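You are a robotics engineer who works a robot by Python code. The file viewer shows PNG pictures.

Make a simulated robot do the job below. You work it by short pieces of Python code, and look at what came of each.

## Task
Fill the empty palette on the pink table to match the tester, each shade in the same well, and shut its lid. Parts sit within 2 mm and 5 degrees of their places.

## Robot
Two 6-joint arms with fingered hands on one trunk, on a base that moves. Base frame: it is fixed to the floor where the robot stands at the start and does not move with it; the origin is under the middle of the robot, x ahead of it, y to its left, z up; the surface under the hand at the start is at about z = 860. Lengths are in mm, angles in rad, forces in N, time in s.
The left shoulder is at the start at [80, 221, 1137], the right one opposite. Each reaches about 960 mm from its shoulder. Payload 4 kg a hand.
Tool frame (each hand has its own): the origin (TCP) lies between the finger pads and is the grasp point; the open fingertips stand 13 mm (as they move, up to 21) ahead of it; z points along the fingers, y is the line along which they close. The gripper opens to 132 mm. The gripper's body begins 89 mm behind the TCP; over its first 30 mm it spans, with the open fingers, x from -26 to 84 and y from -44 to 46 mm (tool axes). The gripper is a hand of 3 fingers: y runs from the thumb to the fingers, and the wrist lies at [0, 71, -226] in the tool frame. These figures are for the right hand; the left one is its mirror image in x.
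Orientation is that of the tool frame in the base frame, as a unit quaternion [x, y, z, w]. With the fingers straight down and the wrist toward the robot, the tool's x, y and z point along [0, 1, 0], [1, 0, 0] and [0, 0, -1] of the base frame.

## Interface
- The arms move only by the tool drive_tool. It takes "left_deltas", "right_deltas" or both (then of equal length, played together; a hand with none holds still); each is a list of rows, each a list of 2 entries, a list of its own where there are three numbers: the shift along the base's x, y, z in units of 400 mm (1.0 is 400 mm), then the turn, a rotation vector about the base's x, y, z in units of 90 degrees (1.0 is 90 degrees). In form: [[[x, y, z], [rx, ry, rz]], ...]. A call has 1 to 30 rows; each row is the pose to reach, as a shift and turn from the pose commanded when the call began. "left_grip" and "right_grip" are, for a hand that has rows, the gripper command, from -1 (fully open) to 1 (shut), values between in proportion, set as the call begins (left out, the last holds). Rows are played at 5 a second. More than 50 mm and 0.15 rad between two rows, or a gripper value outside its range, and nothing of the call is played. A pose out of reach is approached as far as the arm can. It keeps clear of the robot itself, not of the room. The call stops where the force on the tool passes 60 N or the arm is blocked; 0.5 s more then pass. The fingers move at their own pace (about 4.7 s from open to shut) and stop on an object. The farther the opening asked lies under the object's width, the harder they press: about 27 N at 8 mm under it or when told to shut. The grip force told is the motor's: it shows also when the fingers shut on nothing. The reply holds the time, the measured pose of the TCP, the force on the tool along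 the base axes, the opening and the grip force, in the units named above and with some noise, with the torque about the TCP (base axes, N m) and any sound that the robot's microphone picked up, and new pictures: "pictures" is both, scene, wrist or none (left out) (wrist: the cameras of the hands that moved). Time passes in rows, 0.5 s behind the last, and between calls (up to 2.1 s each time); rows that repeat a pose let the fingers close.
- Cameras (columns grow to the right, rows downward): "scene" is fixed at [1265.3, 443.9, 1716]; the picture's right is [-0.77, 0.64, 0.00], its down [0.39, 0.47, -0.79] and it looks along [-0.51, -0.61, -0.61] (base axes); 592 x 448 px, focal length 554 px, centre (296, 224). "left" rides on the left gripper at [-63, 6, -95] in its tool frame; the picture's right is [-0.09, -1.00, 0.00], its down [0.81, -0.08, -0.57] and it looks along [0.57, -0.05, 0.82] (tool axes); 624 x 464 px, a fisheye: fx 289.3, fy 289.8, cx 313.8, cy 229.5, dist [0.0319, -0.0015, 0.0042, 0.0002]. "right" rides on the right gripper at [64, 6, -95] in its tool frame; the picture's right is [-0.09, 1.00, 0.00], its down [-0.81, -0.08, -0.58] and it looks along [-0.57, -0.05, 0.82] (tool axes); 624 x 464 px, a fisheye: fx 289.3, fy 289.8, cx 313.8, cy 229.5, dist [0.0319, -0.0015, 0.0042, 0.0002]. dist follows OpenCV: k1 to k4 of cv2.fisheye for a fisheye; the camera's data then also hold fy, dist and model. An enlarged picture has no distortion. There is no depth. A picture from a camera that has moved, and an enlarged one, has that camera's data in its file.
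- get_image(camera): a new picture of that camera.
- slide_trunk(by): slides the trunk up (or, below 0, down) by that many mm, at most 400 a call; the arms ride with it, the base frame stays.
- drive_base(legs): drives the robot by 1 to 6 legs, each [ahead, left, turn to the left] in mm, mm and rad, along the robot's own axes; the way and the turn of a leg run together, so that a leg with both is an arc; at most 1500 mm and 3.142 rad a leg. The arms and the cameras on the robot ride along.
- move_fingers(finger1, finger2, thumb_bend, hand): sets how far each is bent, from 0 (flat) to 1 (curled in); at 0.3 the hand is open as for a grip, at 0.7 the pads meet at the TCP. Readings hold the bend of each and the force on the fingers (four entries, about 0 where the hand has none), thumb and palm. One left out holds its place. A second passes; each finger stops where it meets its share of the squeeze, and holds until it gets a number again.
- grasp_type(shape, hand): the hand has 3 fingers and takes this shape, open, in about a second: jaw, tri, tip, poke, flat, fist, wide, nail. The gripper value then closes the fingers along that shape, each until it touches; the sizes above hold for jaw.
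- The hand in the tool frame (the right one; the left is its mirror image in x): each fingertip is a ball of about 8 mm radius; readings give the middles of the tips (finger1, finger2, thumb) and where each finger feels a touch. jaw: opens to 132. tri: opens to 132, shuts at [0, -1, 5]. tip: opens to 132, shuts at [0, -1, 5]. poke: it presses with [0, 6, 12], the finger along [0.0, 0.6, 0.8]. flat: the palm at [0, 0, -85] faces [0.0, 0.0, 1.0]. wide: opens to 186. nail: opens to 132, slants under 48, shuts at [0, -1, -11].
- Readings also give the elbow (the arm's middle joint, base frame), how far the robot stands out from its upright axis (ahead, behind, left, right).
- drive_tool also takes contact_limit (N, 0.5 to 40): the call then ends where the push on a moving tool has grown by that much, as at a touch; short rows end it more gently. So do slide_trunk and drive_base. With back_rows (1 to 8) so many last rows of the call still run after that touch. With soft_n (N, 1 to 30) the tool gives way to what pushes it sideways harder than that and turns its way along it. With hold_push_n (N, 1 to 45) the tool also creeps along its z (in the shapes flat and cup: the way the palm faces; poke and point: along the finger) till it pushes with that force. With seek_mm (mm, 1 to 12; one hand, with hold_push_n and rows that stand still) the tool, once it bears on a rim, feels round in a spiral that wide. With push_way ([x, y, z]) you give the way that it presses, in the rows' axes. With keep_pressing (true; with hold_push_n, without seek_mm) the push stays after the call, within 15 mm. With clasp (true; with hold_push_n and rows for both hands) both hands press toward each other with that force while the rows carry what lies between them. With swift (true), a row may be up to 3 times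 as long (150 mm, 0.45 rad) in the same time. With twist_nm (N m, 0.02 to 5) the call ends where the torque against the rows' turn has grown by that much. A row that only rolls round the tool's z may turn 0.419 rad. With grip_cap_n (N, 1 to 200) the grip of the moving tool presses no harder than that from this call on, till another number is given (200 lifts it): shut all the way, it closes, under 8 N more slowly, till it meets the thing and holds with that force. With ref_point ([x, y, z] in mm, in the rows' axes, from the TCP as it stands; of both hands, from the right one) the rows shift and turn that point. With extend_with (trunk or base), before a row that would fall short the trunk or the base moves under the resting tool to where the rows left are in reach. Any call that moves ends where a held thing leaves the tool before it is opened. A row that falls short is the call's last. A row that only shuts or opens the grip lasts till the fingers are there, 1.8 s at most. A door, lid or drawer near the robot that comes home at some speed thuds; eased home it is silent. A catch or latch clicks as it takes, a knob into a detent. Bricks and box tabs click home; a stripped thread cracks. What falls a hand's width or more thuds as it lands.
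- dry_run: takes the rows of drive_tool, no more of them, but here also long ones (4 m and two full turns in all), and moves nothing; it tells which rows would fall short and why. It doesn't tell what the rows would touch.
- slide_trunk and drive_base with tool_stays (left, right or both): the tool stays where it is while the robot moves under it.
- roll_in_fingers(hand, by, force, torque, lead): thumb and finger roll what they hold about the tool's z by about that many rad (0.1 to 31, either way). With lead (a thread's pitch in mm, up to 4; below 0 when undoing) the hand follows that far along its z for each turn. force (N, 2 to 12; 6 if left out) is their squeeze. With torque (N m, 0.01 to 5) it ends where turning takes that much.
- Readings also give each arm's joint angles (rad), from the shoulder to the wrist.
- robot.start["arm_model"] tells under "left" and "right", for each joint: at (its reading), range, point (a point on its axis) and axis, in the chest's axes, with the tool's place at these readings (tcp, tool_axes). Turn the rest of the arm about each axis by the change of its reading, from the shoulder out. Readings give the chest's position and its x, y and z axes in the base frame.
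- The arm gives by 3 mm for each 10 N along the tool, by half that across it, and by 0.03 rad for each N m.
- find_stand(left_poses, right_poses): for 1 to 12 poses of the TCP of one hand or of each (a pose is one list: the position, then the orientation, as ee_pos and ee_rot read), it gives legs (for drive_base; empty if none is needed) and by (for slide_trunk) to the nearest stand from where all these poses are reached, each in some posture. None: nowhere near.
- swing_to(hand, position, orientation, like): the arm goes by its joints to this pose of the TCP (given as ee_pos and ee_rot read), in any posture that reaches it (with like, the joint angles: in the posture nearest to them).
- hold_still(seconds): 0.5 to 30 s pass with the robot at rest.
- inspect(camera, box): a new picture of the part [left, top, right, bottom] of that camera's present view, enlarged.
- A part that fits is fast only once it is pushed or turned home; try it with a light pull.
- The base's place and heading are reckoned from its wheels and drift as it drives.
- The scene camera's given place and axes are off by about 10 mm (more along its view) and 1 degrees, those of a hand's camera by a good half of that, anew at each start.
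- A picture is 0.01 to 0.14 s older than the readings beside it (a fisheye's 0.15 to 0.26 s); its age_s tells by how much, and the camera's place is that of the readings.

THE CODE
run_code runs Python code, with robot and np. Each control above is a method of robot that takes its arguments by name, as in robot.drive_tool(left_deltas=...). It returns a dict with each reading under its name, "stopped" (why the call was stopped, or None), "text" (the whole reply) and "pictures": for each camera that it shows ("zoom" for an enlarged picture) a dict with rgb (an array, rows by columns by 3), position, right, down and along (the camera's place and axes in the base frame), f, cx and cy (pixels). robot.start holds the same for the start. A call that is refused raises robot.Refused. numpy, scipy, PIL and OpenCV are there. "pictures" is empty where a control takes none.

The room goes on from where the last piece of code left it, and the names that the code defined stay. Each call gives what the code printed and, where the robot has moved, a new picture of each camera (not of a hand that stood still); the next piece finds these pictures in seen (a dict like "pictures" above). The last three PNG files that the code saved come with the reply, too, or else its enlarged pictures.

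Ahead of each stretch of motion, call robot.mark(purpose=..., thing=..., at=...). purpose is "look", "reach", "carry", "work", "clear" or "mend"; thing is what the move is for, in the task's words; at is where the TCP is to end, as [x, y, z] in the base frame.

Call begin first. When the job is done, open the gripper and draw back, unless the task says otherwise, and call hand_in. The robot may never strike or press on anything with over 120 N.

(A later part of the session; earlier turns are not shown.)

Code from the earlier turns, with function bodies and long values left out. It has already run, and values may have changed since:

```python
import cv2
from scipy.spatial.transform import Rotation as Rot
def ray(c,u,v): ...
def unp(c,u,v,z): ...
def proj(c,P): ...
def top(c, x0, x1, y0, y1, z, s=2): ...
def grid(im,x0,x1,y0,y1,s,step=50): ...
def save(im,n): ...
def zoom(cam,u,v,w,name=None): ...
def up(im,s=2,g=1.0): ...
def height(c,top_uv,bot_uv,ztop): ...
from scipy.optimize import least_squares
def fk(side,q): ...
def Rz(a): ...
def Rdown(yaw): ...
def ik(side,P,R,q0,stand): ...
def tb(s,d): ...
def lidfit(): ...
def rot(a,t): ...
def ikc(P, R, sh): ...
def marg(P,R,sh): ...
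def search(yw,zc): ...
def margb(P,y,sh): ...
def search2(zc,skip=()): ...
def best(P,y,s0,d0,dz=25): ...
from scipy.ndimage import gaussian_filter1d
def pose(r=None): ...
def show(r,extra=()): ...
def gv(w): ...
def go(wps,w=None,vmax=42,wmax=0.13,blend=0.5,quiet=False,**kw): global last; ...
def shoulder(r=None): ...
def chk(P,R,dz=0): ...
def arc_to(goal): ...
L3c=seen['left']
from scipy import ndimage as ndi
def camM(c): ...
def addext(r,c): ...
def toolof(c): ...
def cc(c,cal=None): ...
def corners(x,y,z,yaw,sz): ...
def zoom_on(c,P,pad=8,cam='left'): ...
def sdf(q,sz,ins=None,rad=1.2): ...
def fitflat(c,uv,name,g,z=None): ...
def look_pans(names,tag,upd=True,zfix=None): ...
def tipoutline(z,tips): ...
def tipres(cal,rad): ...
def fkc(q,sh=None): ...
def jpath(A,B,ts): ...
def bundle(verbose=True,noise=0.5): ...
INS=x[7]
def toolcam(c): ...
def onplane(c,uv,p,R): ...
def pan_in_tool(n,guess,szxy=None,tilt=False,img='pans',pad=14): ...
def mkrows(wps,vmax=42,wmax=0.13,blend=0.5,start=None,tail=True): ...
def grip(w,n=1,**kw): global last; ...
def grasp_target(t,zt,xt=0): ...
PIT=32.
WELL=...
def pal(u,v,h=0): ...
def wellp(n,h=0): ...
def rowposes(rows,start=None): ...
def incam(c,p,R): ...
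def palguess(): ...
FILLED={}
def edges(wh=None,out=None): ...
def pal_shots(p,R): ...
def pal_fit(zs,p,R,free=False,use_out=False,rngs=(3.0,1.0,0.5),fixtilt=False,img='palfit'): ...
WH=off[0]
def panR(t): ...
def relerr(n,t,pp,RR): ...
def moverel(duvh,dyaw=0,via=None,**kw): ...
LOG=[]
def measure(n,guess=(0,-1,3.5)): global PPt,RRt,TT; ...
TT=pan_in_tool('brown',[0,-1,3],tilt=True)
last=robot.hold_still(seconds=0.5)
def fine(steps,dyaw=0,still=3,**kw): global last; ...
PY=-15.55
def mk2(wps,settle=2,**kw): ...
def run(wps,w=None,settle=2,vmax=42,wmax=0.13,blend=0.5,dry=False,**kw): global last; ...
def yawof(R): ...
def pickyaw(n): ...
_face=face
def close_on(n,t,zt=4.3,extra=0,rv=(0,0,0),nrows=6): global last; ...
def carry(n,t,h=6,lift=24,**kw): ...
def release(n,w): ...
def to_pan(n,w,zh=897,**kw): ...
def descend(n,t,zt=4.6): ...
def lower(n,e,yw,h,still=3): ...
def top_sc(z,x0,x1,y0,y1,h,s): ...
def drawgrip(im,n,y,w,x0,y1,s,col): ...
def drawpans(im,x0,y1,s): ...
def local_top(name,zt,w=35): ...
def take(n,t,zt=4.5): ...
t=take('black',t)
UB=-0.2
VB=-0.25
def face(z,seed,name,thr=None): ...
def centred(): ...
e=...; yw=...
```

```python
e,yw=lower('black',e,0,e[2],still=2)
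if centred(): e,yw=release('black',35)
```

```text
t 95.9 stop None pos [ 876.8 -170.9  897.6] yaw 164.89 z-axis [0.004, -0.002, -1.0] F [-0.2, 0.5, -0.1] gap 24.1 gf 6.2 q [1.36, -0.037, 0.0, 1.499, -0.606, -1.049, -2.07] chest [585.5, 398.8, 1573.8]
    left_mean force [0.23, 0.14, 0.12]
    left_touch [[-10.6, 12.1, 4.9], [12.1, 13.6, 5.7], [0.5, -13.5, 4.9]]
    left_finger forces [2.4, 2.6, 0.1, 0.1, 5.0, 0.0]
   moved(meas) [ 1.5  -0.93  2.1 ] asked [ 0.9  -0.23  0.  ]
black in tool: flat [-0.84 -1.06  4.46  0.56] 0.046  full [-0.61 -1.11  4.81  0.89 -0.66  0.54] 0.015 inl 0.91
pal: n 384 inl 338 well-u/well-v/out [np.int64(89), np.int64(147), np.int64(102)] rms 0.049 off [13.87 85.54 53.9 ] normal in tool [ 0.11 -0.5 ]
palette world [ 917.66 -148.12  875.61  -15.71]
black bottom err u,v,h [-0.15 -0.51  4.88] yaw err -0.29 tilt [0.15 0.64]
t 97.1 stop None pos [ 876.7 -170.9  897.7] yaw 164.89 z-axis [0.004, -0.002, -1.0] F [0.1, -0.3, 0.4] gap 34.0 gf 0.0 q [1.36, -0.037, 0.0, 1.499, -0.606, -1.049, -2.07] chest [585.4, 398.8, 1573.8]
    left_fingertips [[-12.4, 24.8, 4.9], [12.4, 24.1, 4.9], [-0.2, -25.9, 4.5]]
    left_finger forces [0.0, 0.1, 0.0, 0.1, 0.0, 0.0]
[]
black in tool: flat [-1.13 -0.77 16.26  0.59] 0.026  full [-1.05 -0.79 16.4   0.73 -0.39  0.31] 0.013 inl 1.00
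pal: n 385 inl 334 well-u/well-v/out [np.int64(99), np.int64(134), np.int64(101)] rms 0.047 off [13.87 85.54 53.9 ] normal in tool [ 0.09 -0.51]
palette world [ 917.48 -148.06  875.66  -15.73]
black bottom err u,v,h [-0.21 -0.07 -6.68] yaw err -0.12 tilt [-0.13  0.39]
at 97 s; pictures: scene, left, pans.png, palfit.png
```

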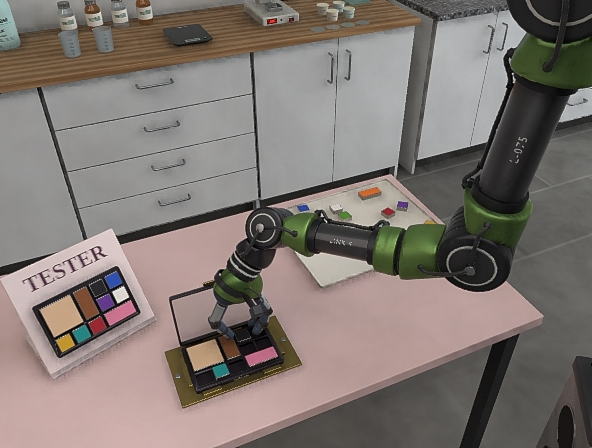

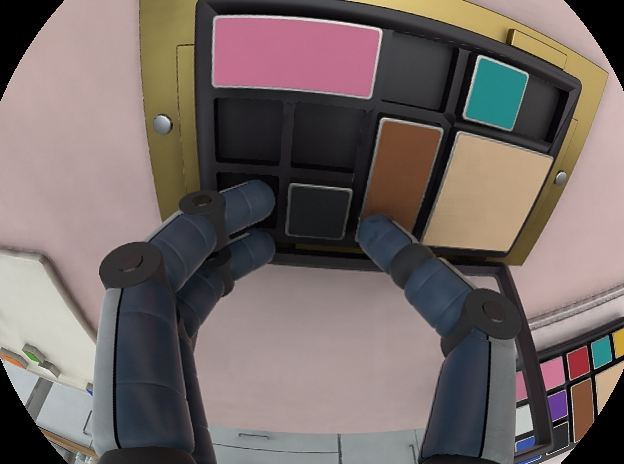

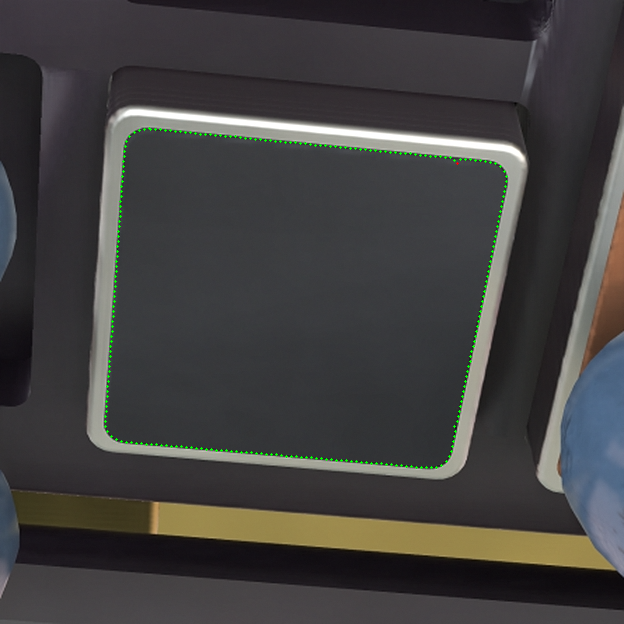

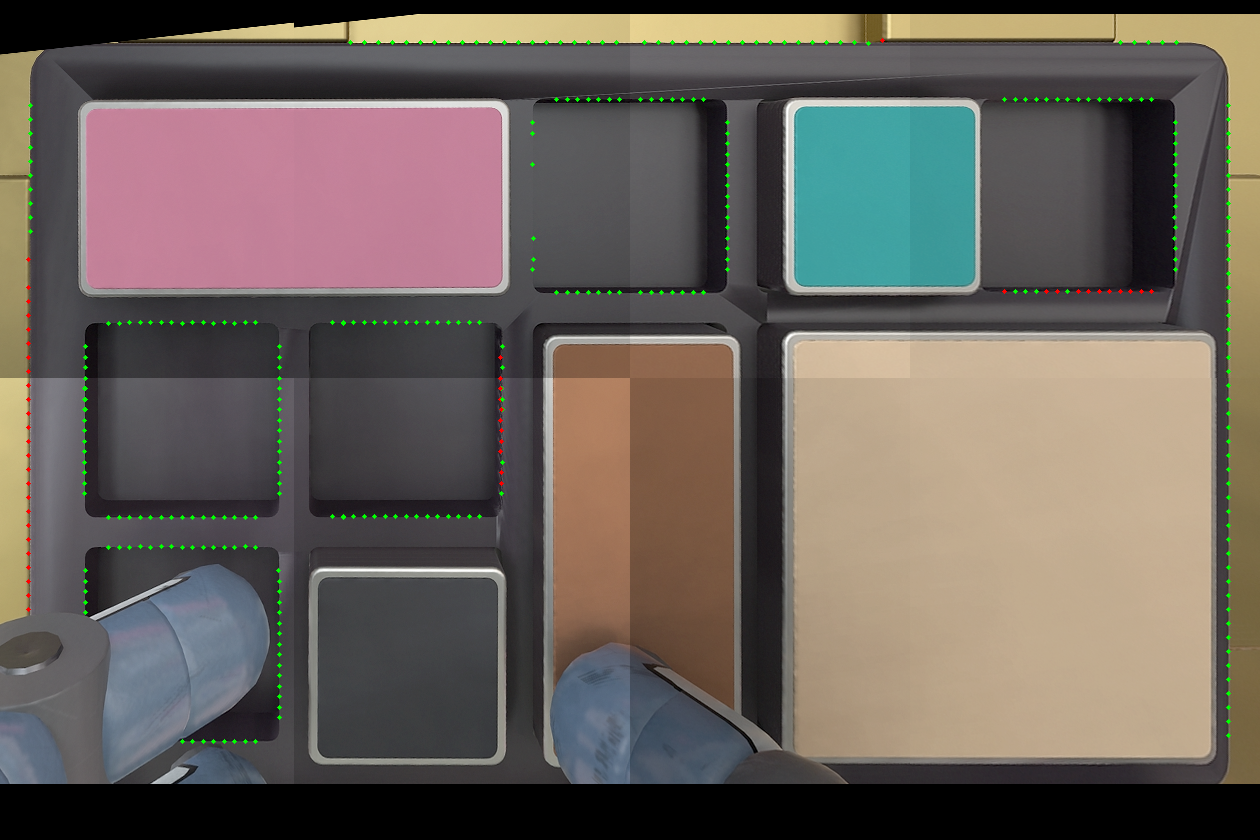

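```python
to_pan('yellow',None)
t=pan_in_tool('yellow',[0,0,22]); local_top('a',t[2]+9)
```

```text
20 rows; min margin 0.528 | every row is in reach
t 101.2 stop None pos [ 313.8 -164.1  894.5] yaw 106.91 z-axis [-0.002, -0.0, -1.0] F [0.1, -0.6, 0.0] gap 34.3 gf 0.0 q [-0.003, 0.223, 0.0, 1.18, -0.698, -1.215, -1.731] chest [582.6, 396.7, 1572.6]
   target [ 312.76 -165.11  897.  ]
yellow in tool: flat [-1.18  0.76 18.93  0.53] 0.036  full [-1.02  0.74 19.21  0.61 -0.2   0.51] 0.012 inl 1.00
at 101 s; pictures: scene, left, pans.png, a.png
```

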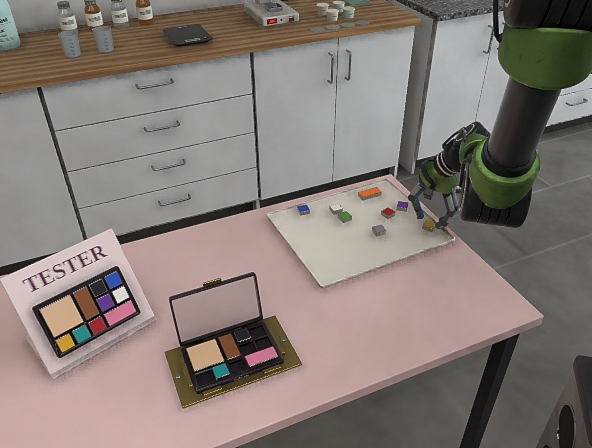

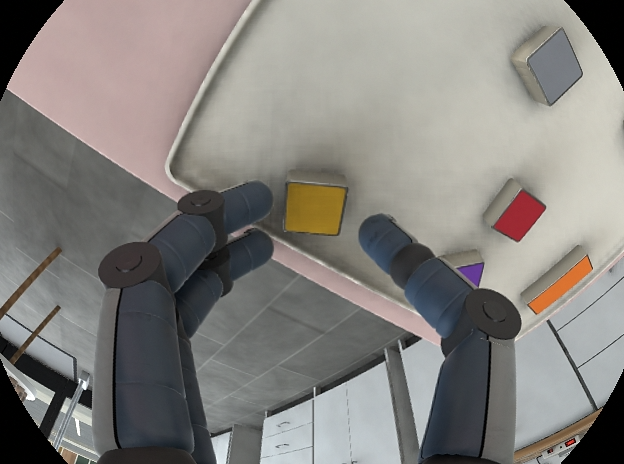

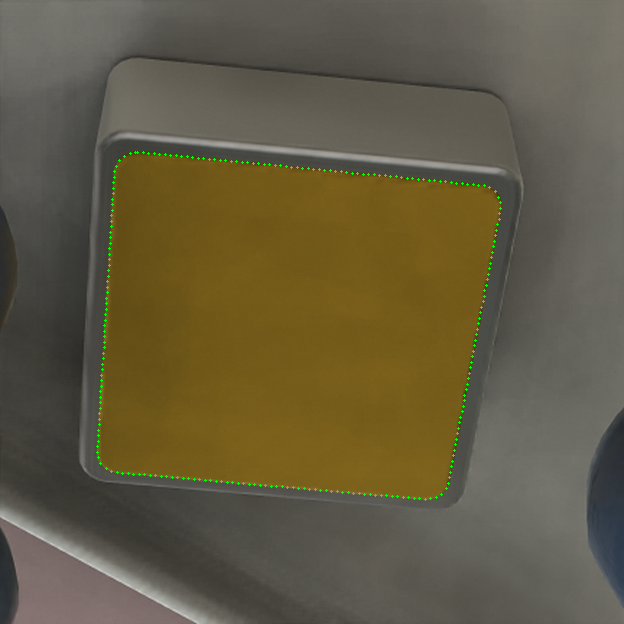

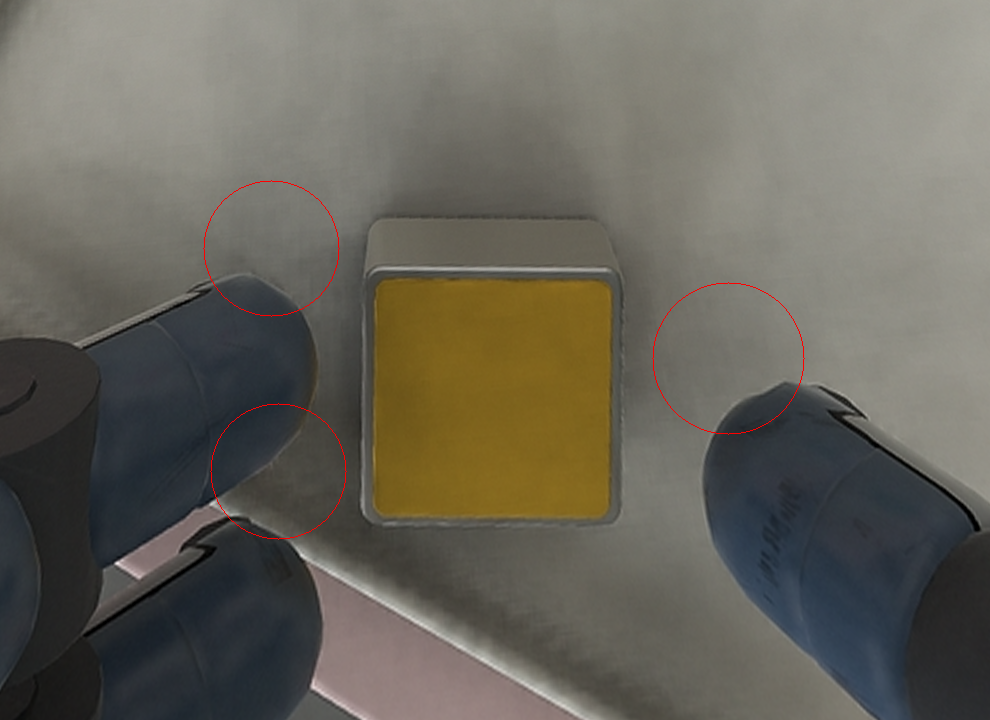

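```python
t=take('yellow',t-[0,0.6,0,0])
```

```text
6 rows; min margin 0.488 | every row is in reach
t 102.5 stop None pos [ 313.1 -162.6  883.9] yaw 106.32 z-axis [-0.005, 0.003, -1.0] F [1.8, 1.4, 5.7] gap 34.4 gf 0.0 q [-0.003, 0.234, 0.0, 1.131, -0.702, -1.178, -1.712] chest [583.8, 398.8, 1573.2]
   target [ 314.69 -162.93  880.67]
yellow in tool: flat [-0.62 -0.83  8.01  0.04] 0.046  full [-0.4  -0.86  8.35  0.1  -0.09  0.59] 0.013 inl 1.00
Traceback (most recent call last):
  File "code64", line 2, in <module>
    t=take('yellow',t-[0,0.6,0,0])
  File "code59", line 5, in take
    assert abs(t[0])<2.5 and abs(t[1]+0.9)<3 and abs(t[2]-zt)<2
           ^^^^^^^^^^^^^^^^^^^^^^^^^^^^^^^^^^^^^^^^^^^^^^^^^^^^
AssertionError
at 103 s; pictures: scene, left, pans.png
```

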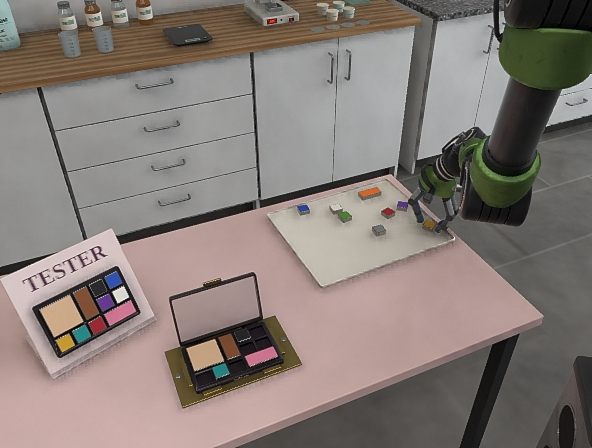

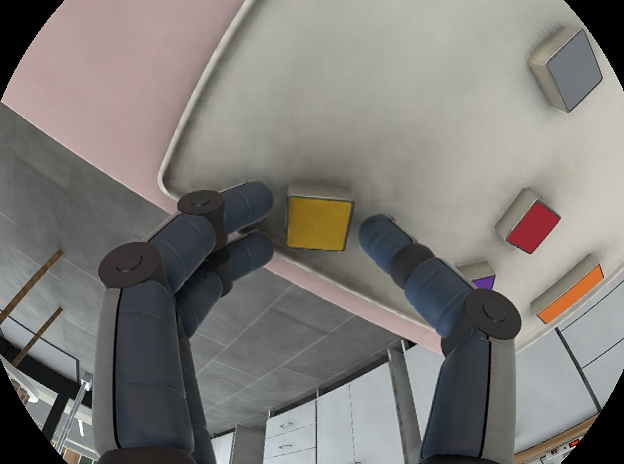

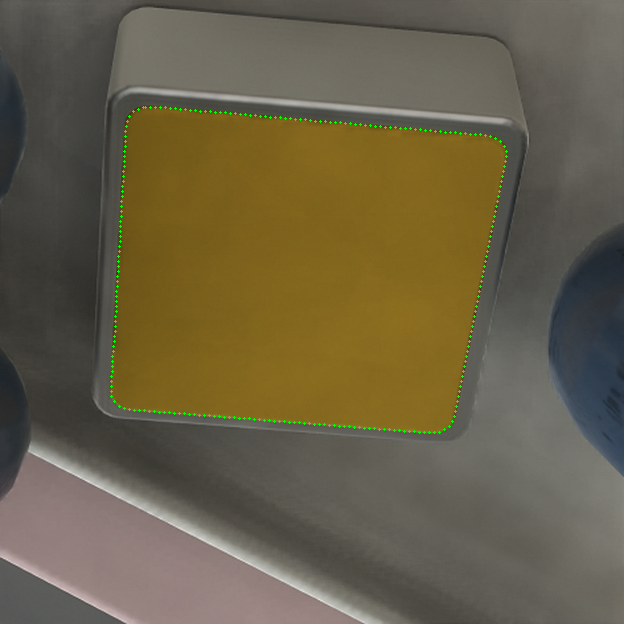

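```python
show(last,['left_touch','left_finger forces','left_fingertips','left_mean force','left_moment']); local_top('a',t[2]+7.6)
```

```text
t 102.5 stop None pos [ 313.1 -162.6  883.9] yaw 106.32 z-axis [-0.005, 0.003, -1.0] F [1.8, 1.4, 5.7] gap 34.4 gf 0.0 q [-0.003, 0.234, 0.0, 1.131, -0.702, -1.178, -1.712] chest [583.8, 398.8, 1573.2]
    left_touch [None, [16.6, 23.6, 14.0], None]
    left_finger forces [0.1, 6.4, 0.0, 0.0, 0.0, 0.1]
    left_fingertips [[-12.4, 24.8, 4.9], [12.4, 24.1, 4.9], [-0.2, -25.9, 4.5]]
    left_mean force [0.54, 0.84, 4.74]
    left_moment [0.14, 0.11, -0.08]
at 103 s; pictures: a.png
```

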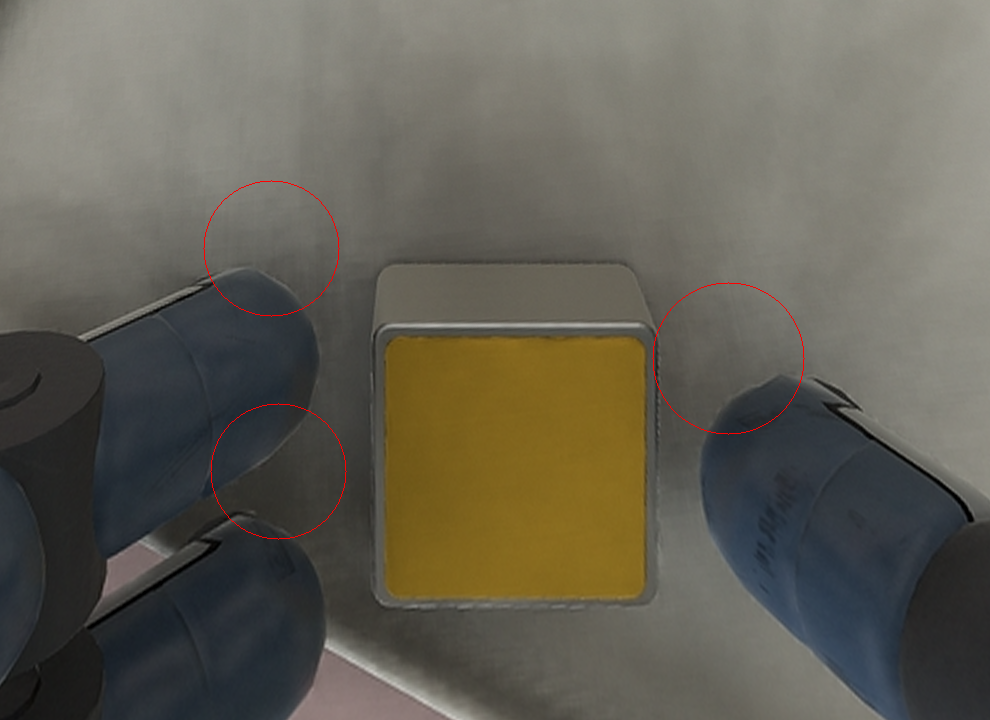

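```python
p,R=pose(); d=R@[0,-19,0]; d[2]=0
robot.mark(purpose='mend',thing='yellow pan',at=(p+d-[0,0,3]).round().tolist())
rows=[[(np.array(s)/400).tolist(),[0,0,0]] for s in(d*.1+[0,0,3.6],d*.4+[0,0,3.6],d*.7+[0,0,3.6],d+[0,0,3],d*.97,d*.97,d*.97)]
last=robot.drive_tool(left_deltas=rows); show(last,['left_touch','left_finger forces','left_mean force'])
t=pan_in_tool('yellow',[0,2,5]); local_top('a',t[2]+6)
```

```text
t 104.0 stop None pos [ 318.3 -182.2  882.5] yaw 106.44 z-axis [-0.002, -0.0, -1.0] F [0.3, -0.6, 0.3] gap 33.9 gf 0.1 q [0.035, 0.257, 0.0, 1.096, -0.705, -1.148, -1.733] chest [582.1, 398.0, 1573.4]
    left_touch None
    left_finger forces [0.1, 0.0, 0.0, 0.0, 0.1, 0.1]
    left_mean force [0.22, 0.06, -0.25]
yellow in tool: flat [-0.99  3.78  7.4  -0.83] 0.062  full [-0.63  3.75  7.95 -0.81 -0.02  0.88] 0.015 inl 1.00
at 104 s; pictures: scene, left, pans.png, a.png
```

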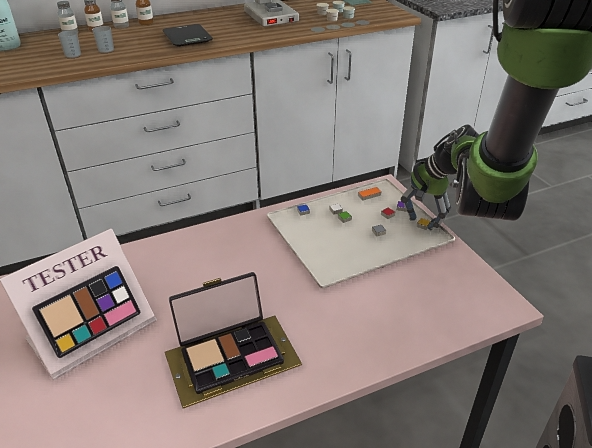

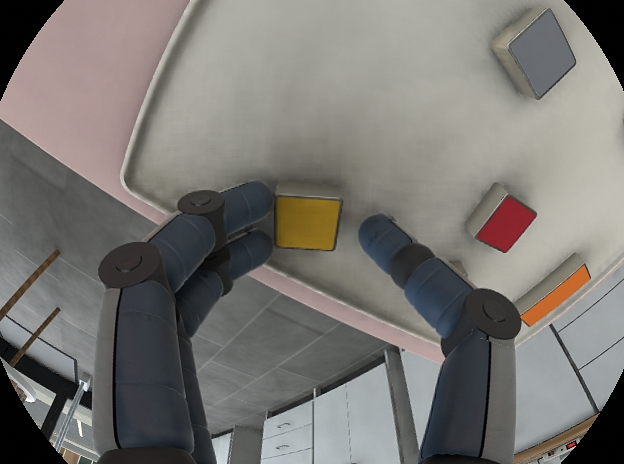

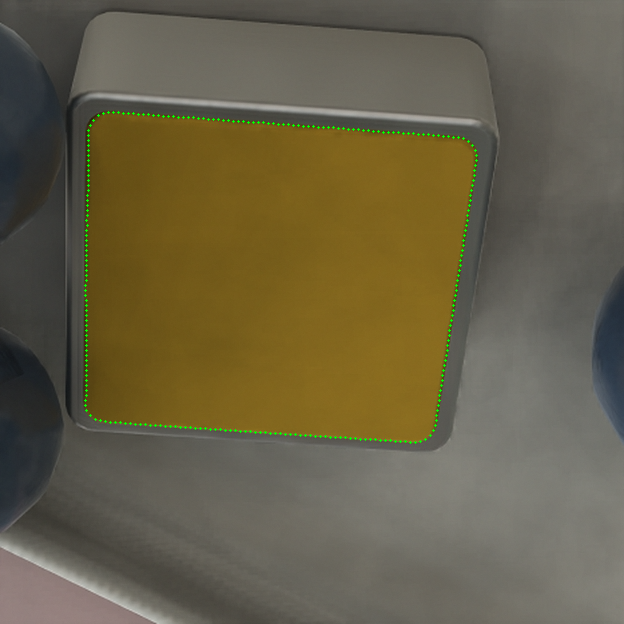

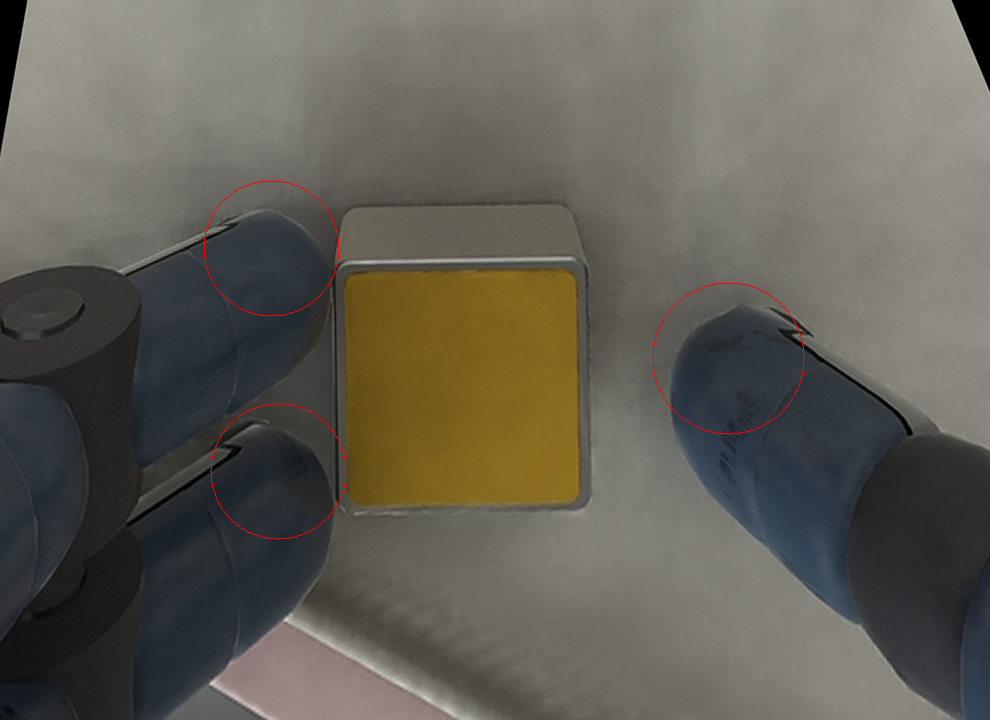

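```python
p,R=pose(); d=R@(t[:3]-[0,0.6,4.9])
robot.mark(purpose='reach',thing='yellow pan',at=(p+d).round().tolist())
fine([Rz(PY).T@d],still=2)
t=pan_in_tool('yellow',[0,0,5])
assert abs(t[0])<2.5 and abs(t[1]+0.9)<3 and abs(t[2]-4.5)<2
t[3]=0; t=close_on('yellow',t,zt=4.5)
```

```text
t 105.1 stop None pos [ 318.2 -177.7  879.2] yaw 106.44 z-axis [-0.0, 0.002, -1.0] F [0.7, 0.2, 0.2] gap 33.9 gf 0.1 q [0.03, 0.248, 0.0, 1.1, -0.709, -1.148, -1.726] chest [582.3, 398.0, 1573.4]
    left_mean force [0.28, -0.06, 0.29]
    left_touch None
    left_finger forces [0.1, 0.0, 0.1, 0.1, 0.0, 0.0]
   moved(meas) [-1.3   4.31 -3.3 ] asked [-0.85  3.22 -2.5 ]
yellow in tool: flat [ 1.07  0.22  3.99 -0.86] 0.053  full [ 1.35  0.18  4.39 -0.76 -0.15  0.65] 0.012 inl 1.00
shift [-1.34  0.77  0.51]
t 106.9 stop None pos [ 317.8 -177.9  879.4] yaw 106.44 z-axis [-0.002, -0.0, -1.0] F [0.1, -0.3, -0.1] gap 24.5 gf 6.0 q [0.026, 0.253, 0.0, 1.094, -0.709, -1.148, -1.723] chest [582.2, 398.0, 1573.4]
    left_mean force [0.09, 0.05, 0.07]
    left_touch [[-11.6, 13.7, 5.2], [12.2, 14.0, 4.4], [0.5, -12.3, 3.7]]
    left_fingertips [[-11.2, 19.5, 5.0], [11.5, 20.0, 5.1], [-0.3, -20.1, 3.8]]
    left_finger forces [2.7, 2.6, 0.1, 0.0, 5.3, 0.0]
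yellow in tool: flat [-0.27 -0.06  3.66  0.11] 0.042  full [ 0.35 -0.09  4.54 -0.54  1.18  0.95] 0.020 inl 0.94
at 107 s; pictures: scene, left, pans.png
```

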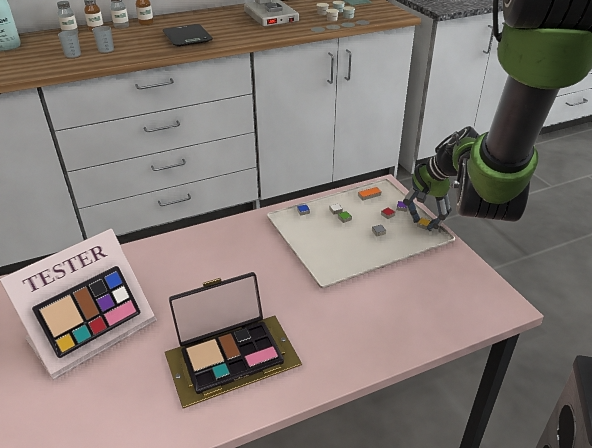

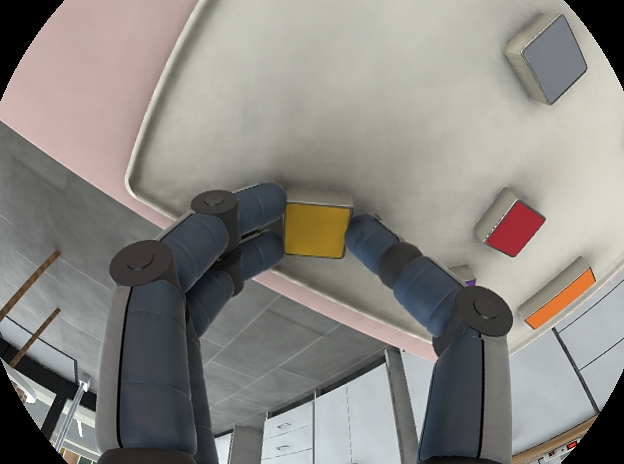

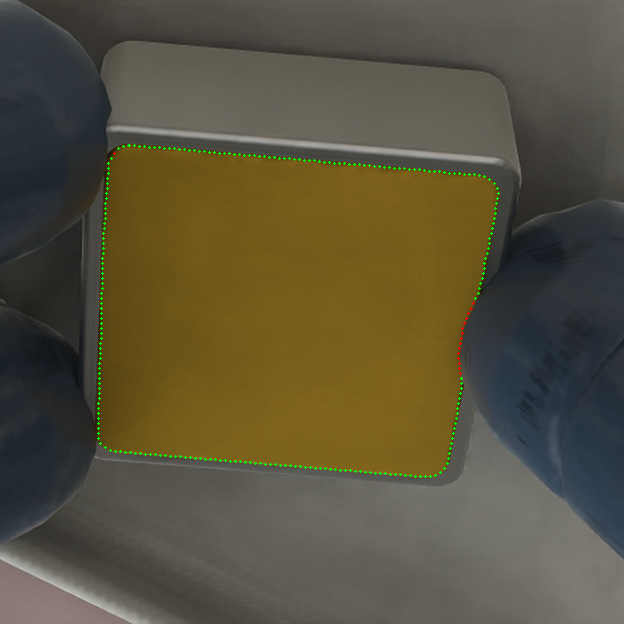

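```python
carry('yellow',t,h=7.5)
e,yw=measure('yellow',guess=t[:3])
```

```text
24 rows; min margin 0.48 | every row is in reach
t 112.3 stop None pos [ 988.  -134.2  898.8] yaw 163.58 z-axis [0.002, -0.003, -1.0] F [0.1, -0.5, -0.2] gap 24.4 gf 6.0 q [1.667, 0.045, 0.0, 1.417, -0.442, -0.883, -2.416] chest [585.4, 398.4, 1573.0]
   target [ 987.83 -134.26  899.04]
yellow in tool: flat [-0.27 -0.01  3.71  0.06] 0.041  full [ 0.08 -0.03  4.21 -0.42  1.05  0.6 ] 0.024 inl 0.92
pal: n 208 inl 200 well-u/well-v/out [np.int64(91), np.int64(39), np.int64(70)] rms 0.063 off [13.87 85.54 53.9 ] normal in tool [ 0.02 -0.06]
palette world [ 917.47 -149.03  874.74  -15.6 ]
yellow bottom err u,v,h [0.26 0.99 7.59] yaw err -0.39 tilt [-1.11  0.62]
at 112 s; pictures: scene, left, pans.png, palfit.png
```

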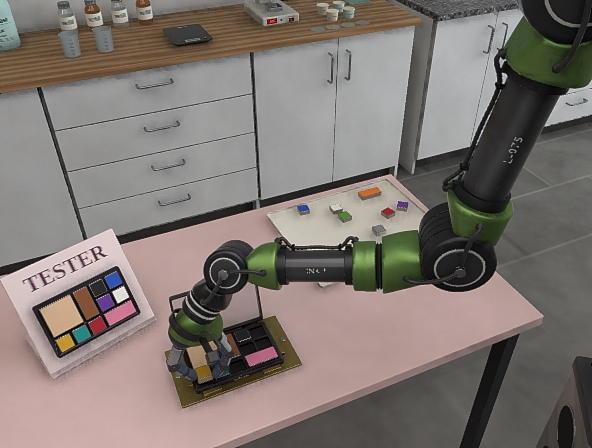

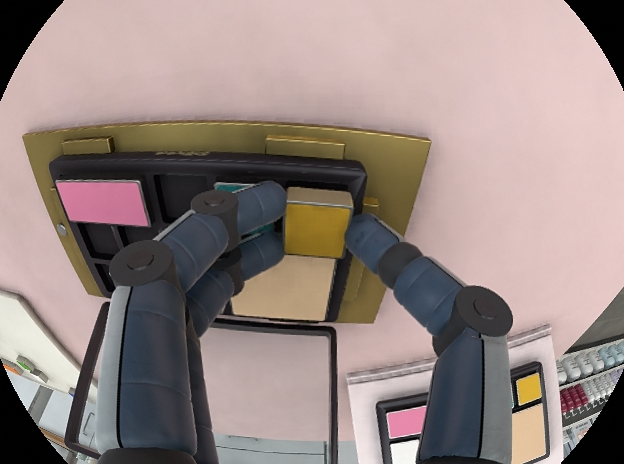

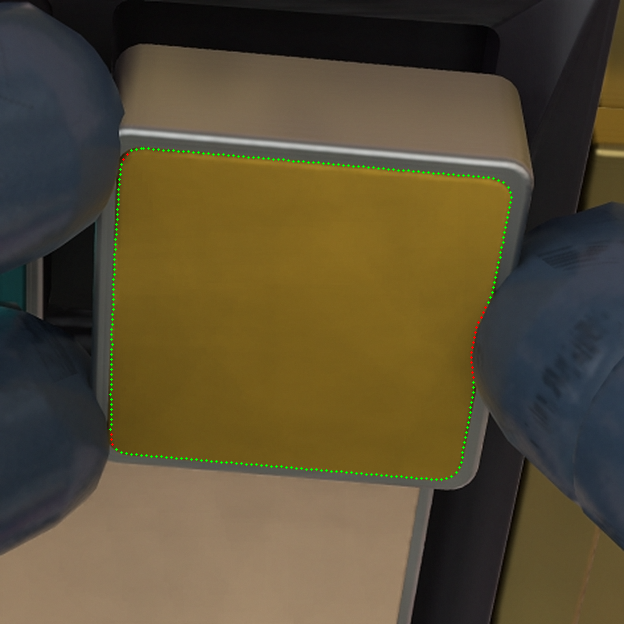

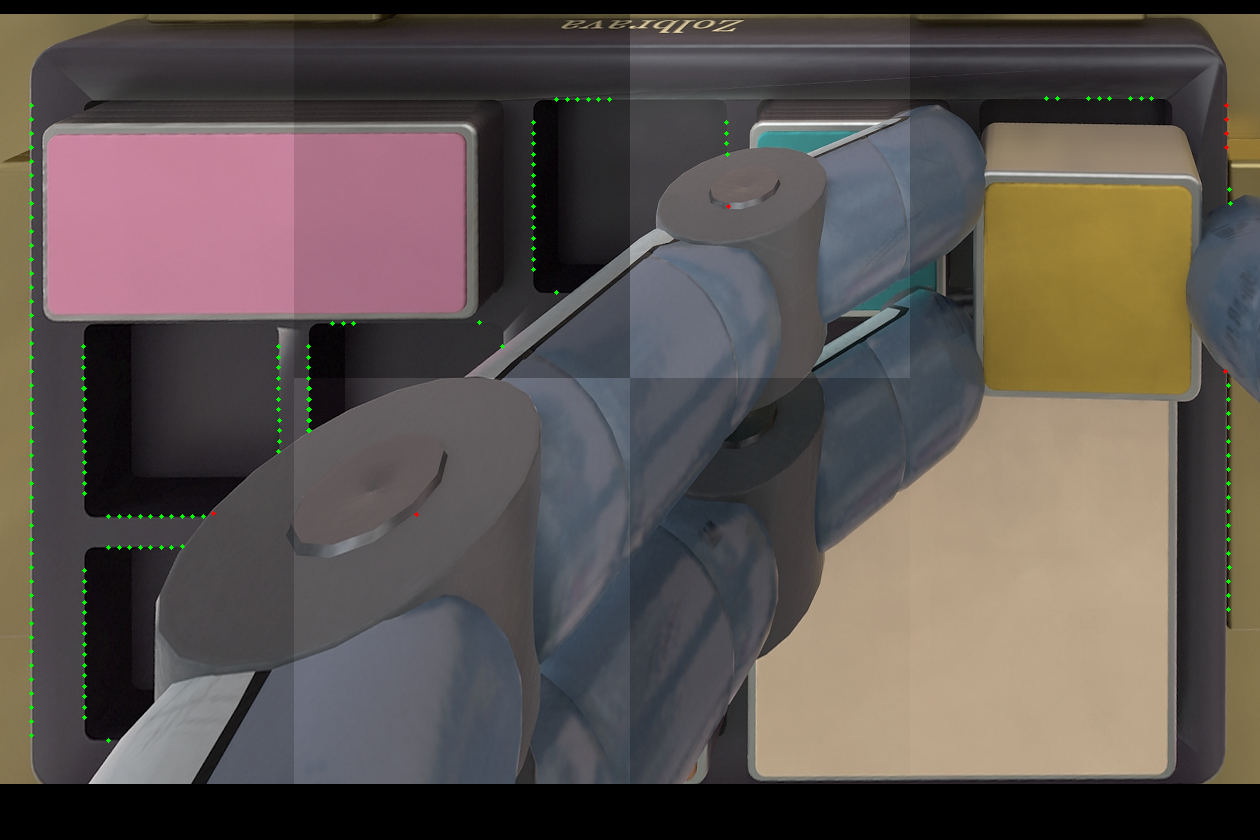

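```python
import inspect as _i
def land_edges():
    E=[]
    for n,r in FILLED.items():
        if n in('black','white') or r==1 and n!='brown': continue
        ee,yy=(np.array([-.37,-.33,-6.6]),0.02) if r==1 else r
        c=np.array(WELL[n][:2])*PIT+ee[:2]+[0,.07]; h=np.array(WELL[n][2:])*16-3-INS; Q=Rz(yy)[:2,:2]
        for ax in(0,1):
            for sg in(-1,1):
                for t in np.arange(-h[1-ax]+2.5,h[1-ax]-2.4,2.5):
                    p=np.zeros(2); p[ax]=sg*h[ax]; p[1-ax]=t; nr=np.zeros(2); nr[ax]=sg; E.append((*(c+Q@p),*(Q@nr),5.53,1))
    return np.array(E)
def pal_refine(zs,p,R,img='palfit'):
    W=edges(); W=W[W[:,4]==0]; E=np.vstack([np.c_[W[:,:2]+W[:,2:4]*WH,W[:,2:4],np.zeros((len(W),2))],land_edges()]); o=toolcam(L3c)['position']
    for rg in(0.8,0.45):
        ob=[]
        for z in zs:
            c=incam(toolcam(z),p,R); u0,u1,v0,v1=z['rng']; e=E[(E[:,0]>u0-8)&(E[:,0]<u1+8)&(E[:,1]>v0-8)&(E[:,1]<v1+8)]
            if not len(e): continue
            s=np.arange(-rg-.6,rg+.61,0.04); a=np.linspace(-.7,.7,7); B=e[:,:2]; N=e[:,2:4]; Tn=N[:,::-1]*[1,-1]
            Q=B[:,None,None]+N[:,None,None]*s[None,:,None,None]+Tn[:,None,None]*a[None,None,:,None]
            uv=proj(c,np.concatenate([Q,np.zeros(Q.shape[:-1]+(1,))+e[:,4,None,None,None]],-1))-0.5
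            col=np.stack([ndi.map_coordinates(z['rgb'][...,j].astype(float),[uv[...,1],uv[...,0]],order=1,cval=np.nan) for j in range(3)],-1).mean(2)
            g=gaussian_filter1d(np.log(col[...,1]+15),2,axis=1,order=1)/0.04; look=((B-c['position'][:2])*N).sum(1)/c['position'][2]
            for i in range(len(e)):
                if np.isnan(g[i]).any(): continue
                if e[i,5]==0:
                    if -0.02<look[i]<0.1: continue
                    gi=g[i] if look[i]>0 else abs(g[i]); j=15+gi[15:-15].argmax()
                    if gi[j]<0.15 or j in(15,len(s)-16): continue
                    ct=col[i,j+12]; co=col[i,j-12]
                    if np.ptp(ct)>0.2*ct.mean()+3 or np.ptp(co)>0.25*co.mean()+6: continue
                else:
                    ch=col[i]-col[i].mean(1,keepdims=True); rc=ch[:5].mean(0); nr=np.linalg.norm(rc)
                    if nr<22 or np.linalg.norm(ch[-12])>0.4*nr: continue
                    j=np.argmax(np.linalg.norm(ch-rc,axis=1)/nr>0.42)
                    if j<15 or j>len(s)-16: continue
                q=B[i]+N[i]*s[j]; dd=np.r_[q,e[i,4]]-c['position']; ob.append((*(R@dd),*e[i],*(c['position'][:2]-dd[:2]*c['position'][2]/dd[2])))
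        ob=np.array(ob)
        def f(x):
            R2=R@Rot.from_rotvec(x[3:]).as_matrix(); d=ob[:,:3]@R2; oo=(o-p-x[:3])@R2; q=oo[:2]-d[:,:2]*((oo[2]-ob[:,7:8])/d[:,2:3]); return ((q-ob[:,3:5])*ob[:,5:7]).sum(1)
        s_=least_squares(f,np.zeros(6),loss='cauchy',f_scale=0.1,x_scale=[1,1,1,.01,.01,.01]); p=p+s_.x[:3]; R=R@Rot.from_rotvec(s_.x[3:]).as_matrix(); inl=abs(s_.fun)<0.2
    print('refine: wells %d/%d pans %d/%d rms %.3f'%((inl&(ob[:,8]==0)).sum(),(ob[:,8]==0).sum(),(inl&(ob[:,8]==1)).sum(),(ob[:,8]==1).sum(),s_.fun[inl].std()),np.degrees(R[:2,2]))
    im=np.zeros((840,1260,3),np.uint8)
    for z in zs:
        t=top(incam(toolcam(z),p,R),-90,90,-60,60,0,7)[:840,:1260]; u0,u1,v0,v1=z['rng']; sl=(slice((60-v1)*7,(60-v0)*7),slice((u0+90)*7,(u1+90)*7)); im[sl]=t[sl]
    im=up(im,1,0.75)
    for q,i in zip(ob[:,-2:],inl): cv2.circle(im,(int((q[0]+90)*7),int((60-q[1])*7)),2,(0,255,0) if i else (255,0,0),-1)
    save(im,img); return p,R
def measure(n,guess=(0,-1,3.5)):
    global PPt,RRt,TT
    TT=pan_in_tool(n,list(guess),tilt=True)
    a,b=palguess(); zs=pal_shots(a,b); PPt,RRt,o=pal_fit(zs,a,b,use_out=True,rngs=(2.5,0.8,0.5),img=None); relerr(n,TT,PPt,RRt)
    PPt,RRt=pal_refine(zs,PPt,RRt)
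    p,R=pose(); Rw=R@RRt; LOG.append(np.r_[p+R@PPt,np.degrees(np.arctan2(Rw[1,0],Rw[0,0]))]); print('palette world',LOG[-1])
    return relerr(n,TT,PPt,RRt)
e,yw=measure('yellow',guess=t[:3])
```

```text
yellow in tool: flat [-0.28 -0.01  3.69  0.07] 0.040  full [ 0.06 -0.03  4.18 -0.4   1.03  0.58] 0.023 inl 0.92
pal: n 210 inl 202 well-u/well-v/out [np.int64(92), np.int64(39), np.int64(71)] rms 0.069 off [13.87 85.54 53.9 ] normal in tool [ 0.03 -0.06]
yellow bottom err u,v,h [0.24 1.01 7.59] yaw err -0.41 tilt [-1.08  0.62]
refine: wells 232/241 pans 128/128 rms 0.058 [ 0.04 -0.29]
palette world [ 917.14 -149.23  874.3   -15.64]
yellow bottom err u,v,h [0.46 1.34 8.29] yaw err -0.37 tilt [-1.31  0.63]
at 112 s; pictures: pans.png, palfit.png
```

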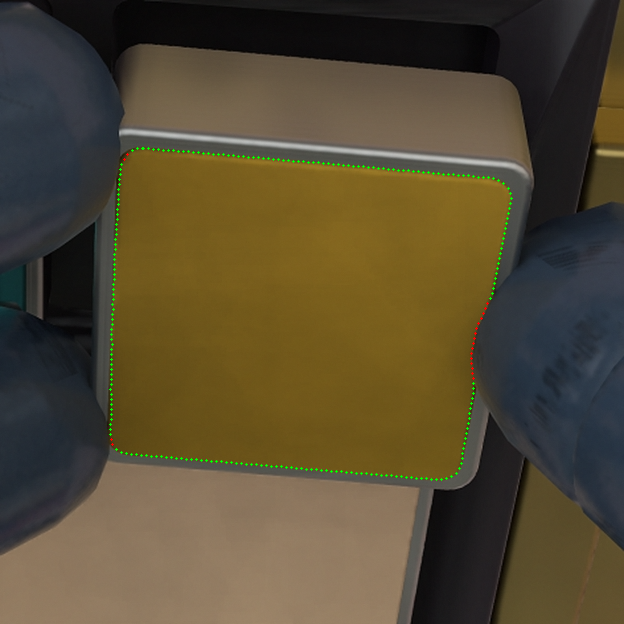

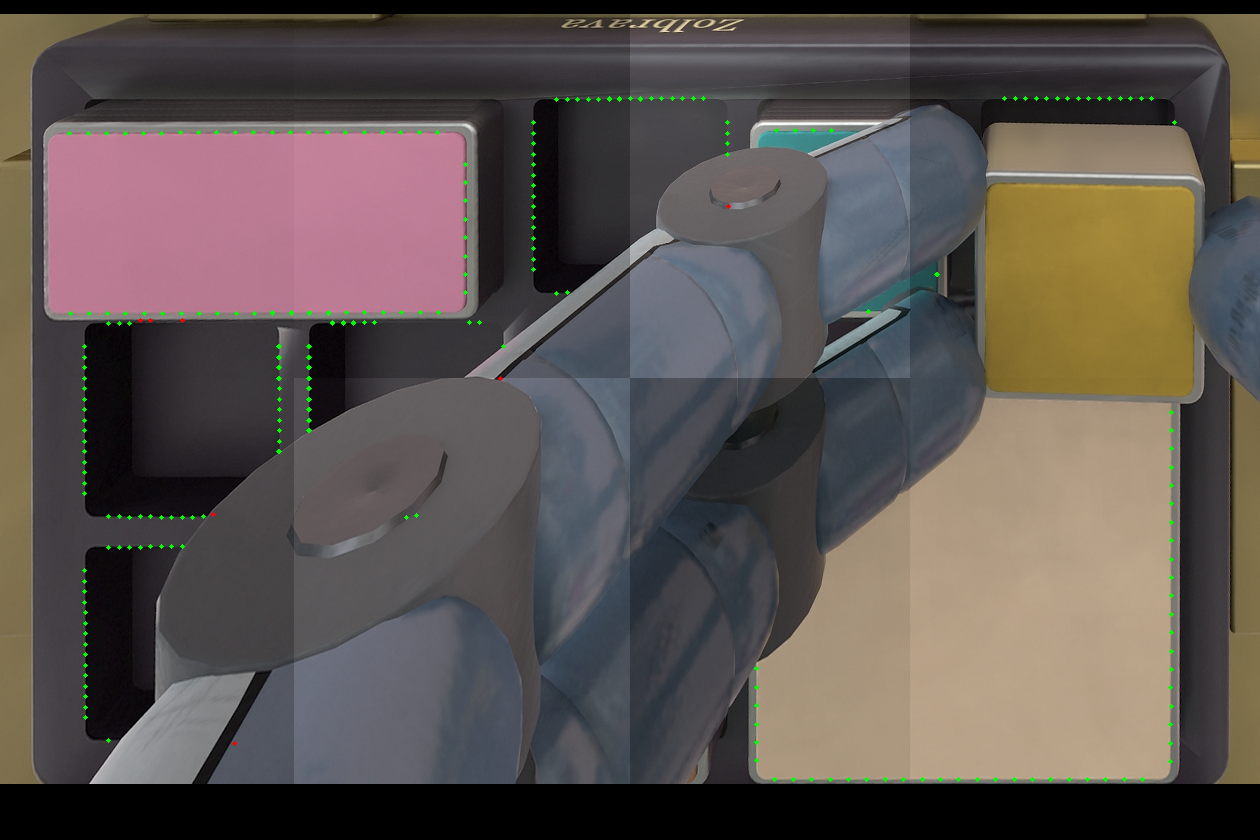

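```python
e,yw=lower('yellow',e,0,5.2)
if centred(): e,yw=release('yellow',36)
```

```text
t 113.4 stop None pos [ 987.3 -134.8  896.8] yaw 163.58 z-axis [0.002, -0.003, -1.0] F [0.7, -0.4, -0.3] gap 24.4 gf 6.4 q [1.662, 0.047, 0.0, 1.407, -0.449, -0.878, -2.405] chest [585.5, 398.4, 1573.0]
    left_mean force [0.52, 0.13, 0.16]
    left_touch [[-12.9, 13.6, 5.2], [11.9, 12.9, 5.2], [0.0, -14.0, 3.1]]
    left_finger forces [2.7, 2.6, 0.0, 0.1, 5.1, 0.0]
   moved(meas) [-0.51 -0.77 -2.  ] asked [-0.66 -1.59 -3.09]
yellow in tool: flat [-0.29 -0.72  3.71 -1.05] 0.038  full [ 0.08 -0.75  4.24 -0.44 -0.9   0.66] 0.024 inl 0.93
pal: n 209 inl 193 well-u/well-v/out [np.int64(91), np.int64(33), np.int64(69)] rms 0.065 off [13.87 85.54 53.9 ] normal in tool [ 0.06 -0.05]
yellow bottom err u,v,h [-0.88 -0.81  4.67] yaw err -0.36 tilt [0.86 0.71]
refine: wells 234/263 pans 131/131 rms 0.062 [ 0.06 -0.28]
palette world [ 918.35 -148.37  875.18  -15.63]
yellow bottom err u,v,h [-0.66 -0.63  5.33] yaw err -0.36 tilt [0.64 0.71]
t 114.6 stop None pos [ 987.3 -134.8  896.9] yaw 163.58 z-axis [0.002, -0.003, -1.0] F [-0.7, 0.6, -0.2] gap 35.1 gf 0.0 q [1.662, 0.047, 0.0, 1.407, -0.449, -0.878, -2.405] chest [585.4, 398.4, 1573.0]
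    left_fingertips [[-12.3, 25.6, 5.2], [11.5, 24.9, 4.4], [-0.4, -26.6, 4.1]]
    left_finger forces [0.1, 0.0, 0.0, 0.2, 0.0, 0.0]
[]
yellow in tool: flat [ 0.01 -1.09 16.28 -0.51] 0.034  full [ 0.12 -1.11 16.46 -0.3  -0.52  0.37] 0.015 inl 1.00
pal: n 195 inl 174 well-u/well-v/out [np.int64(78), np.int64(19), np.int64(77)] rms 0.065 off [13.87 85.54 53.9 ] normal in tool [ 0.1  -0.05]
yellow bottom err u,v,h [-0.37 -0.69 -7.5 ] yaw err -0.46 tilt [0.47 0.47]
refine: wells 181/200 pans 171/171 rms 0.059 [ 0.01 -0.29]
palette world [ 918.26 -148.43  875.19  -15.61]
yellow bottom err u,v,h [-0.07 -0.55 -6.75] yaw err -0.51 tilt [0.23 0.38]
at 115 s; pictures: scene, left, pans.png, palfit.png
```

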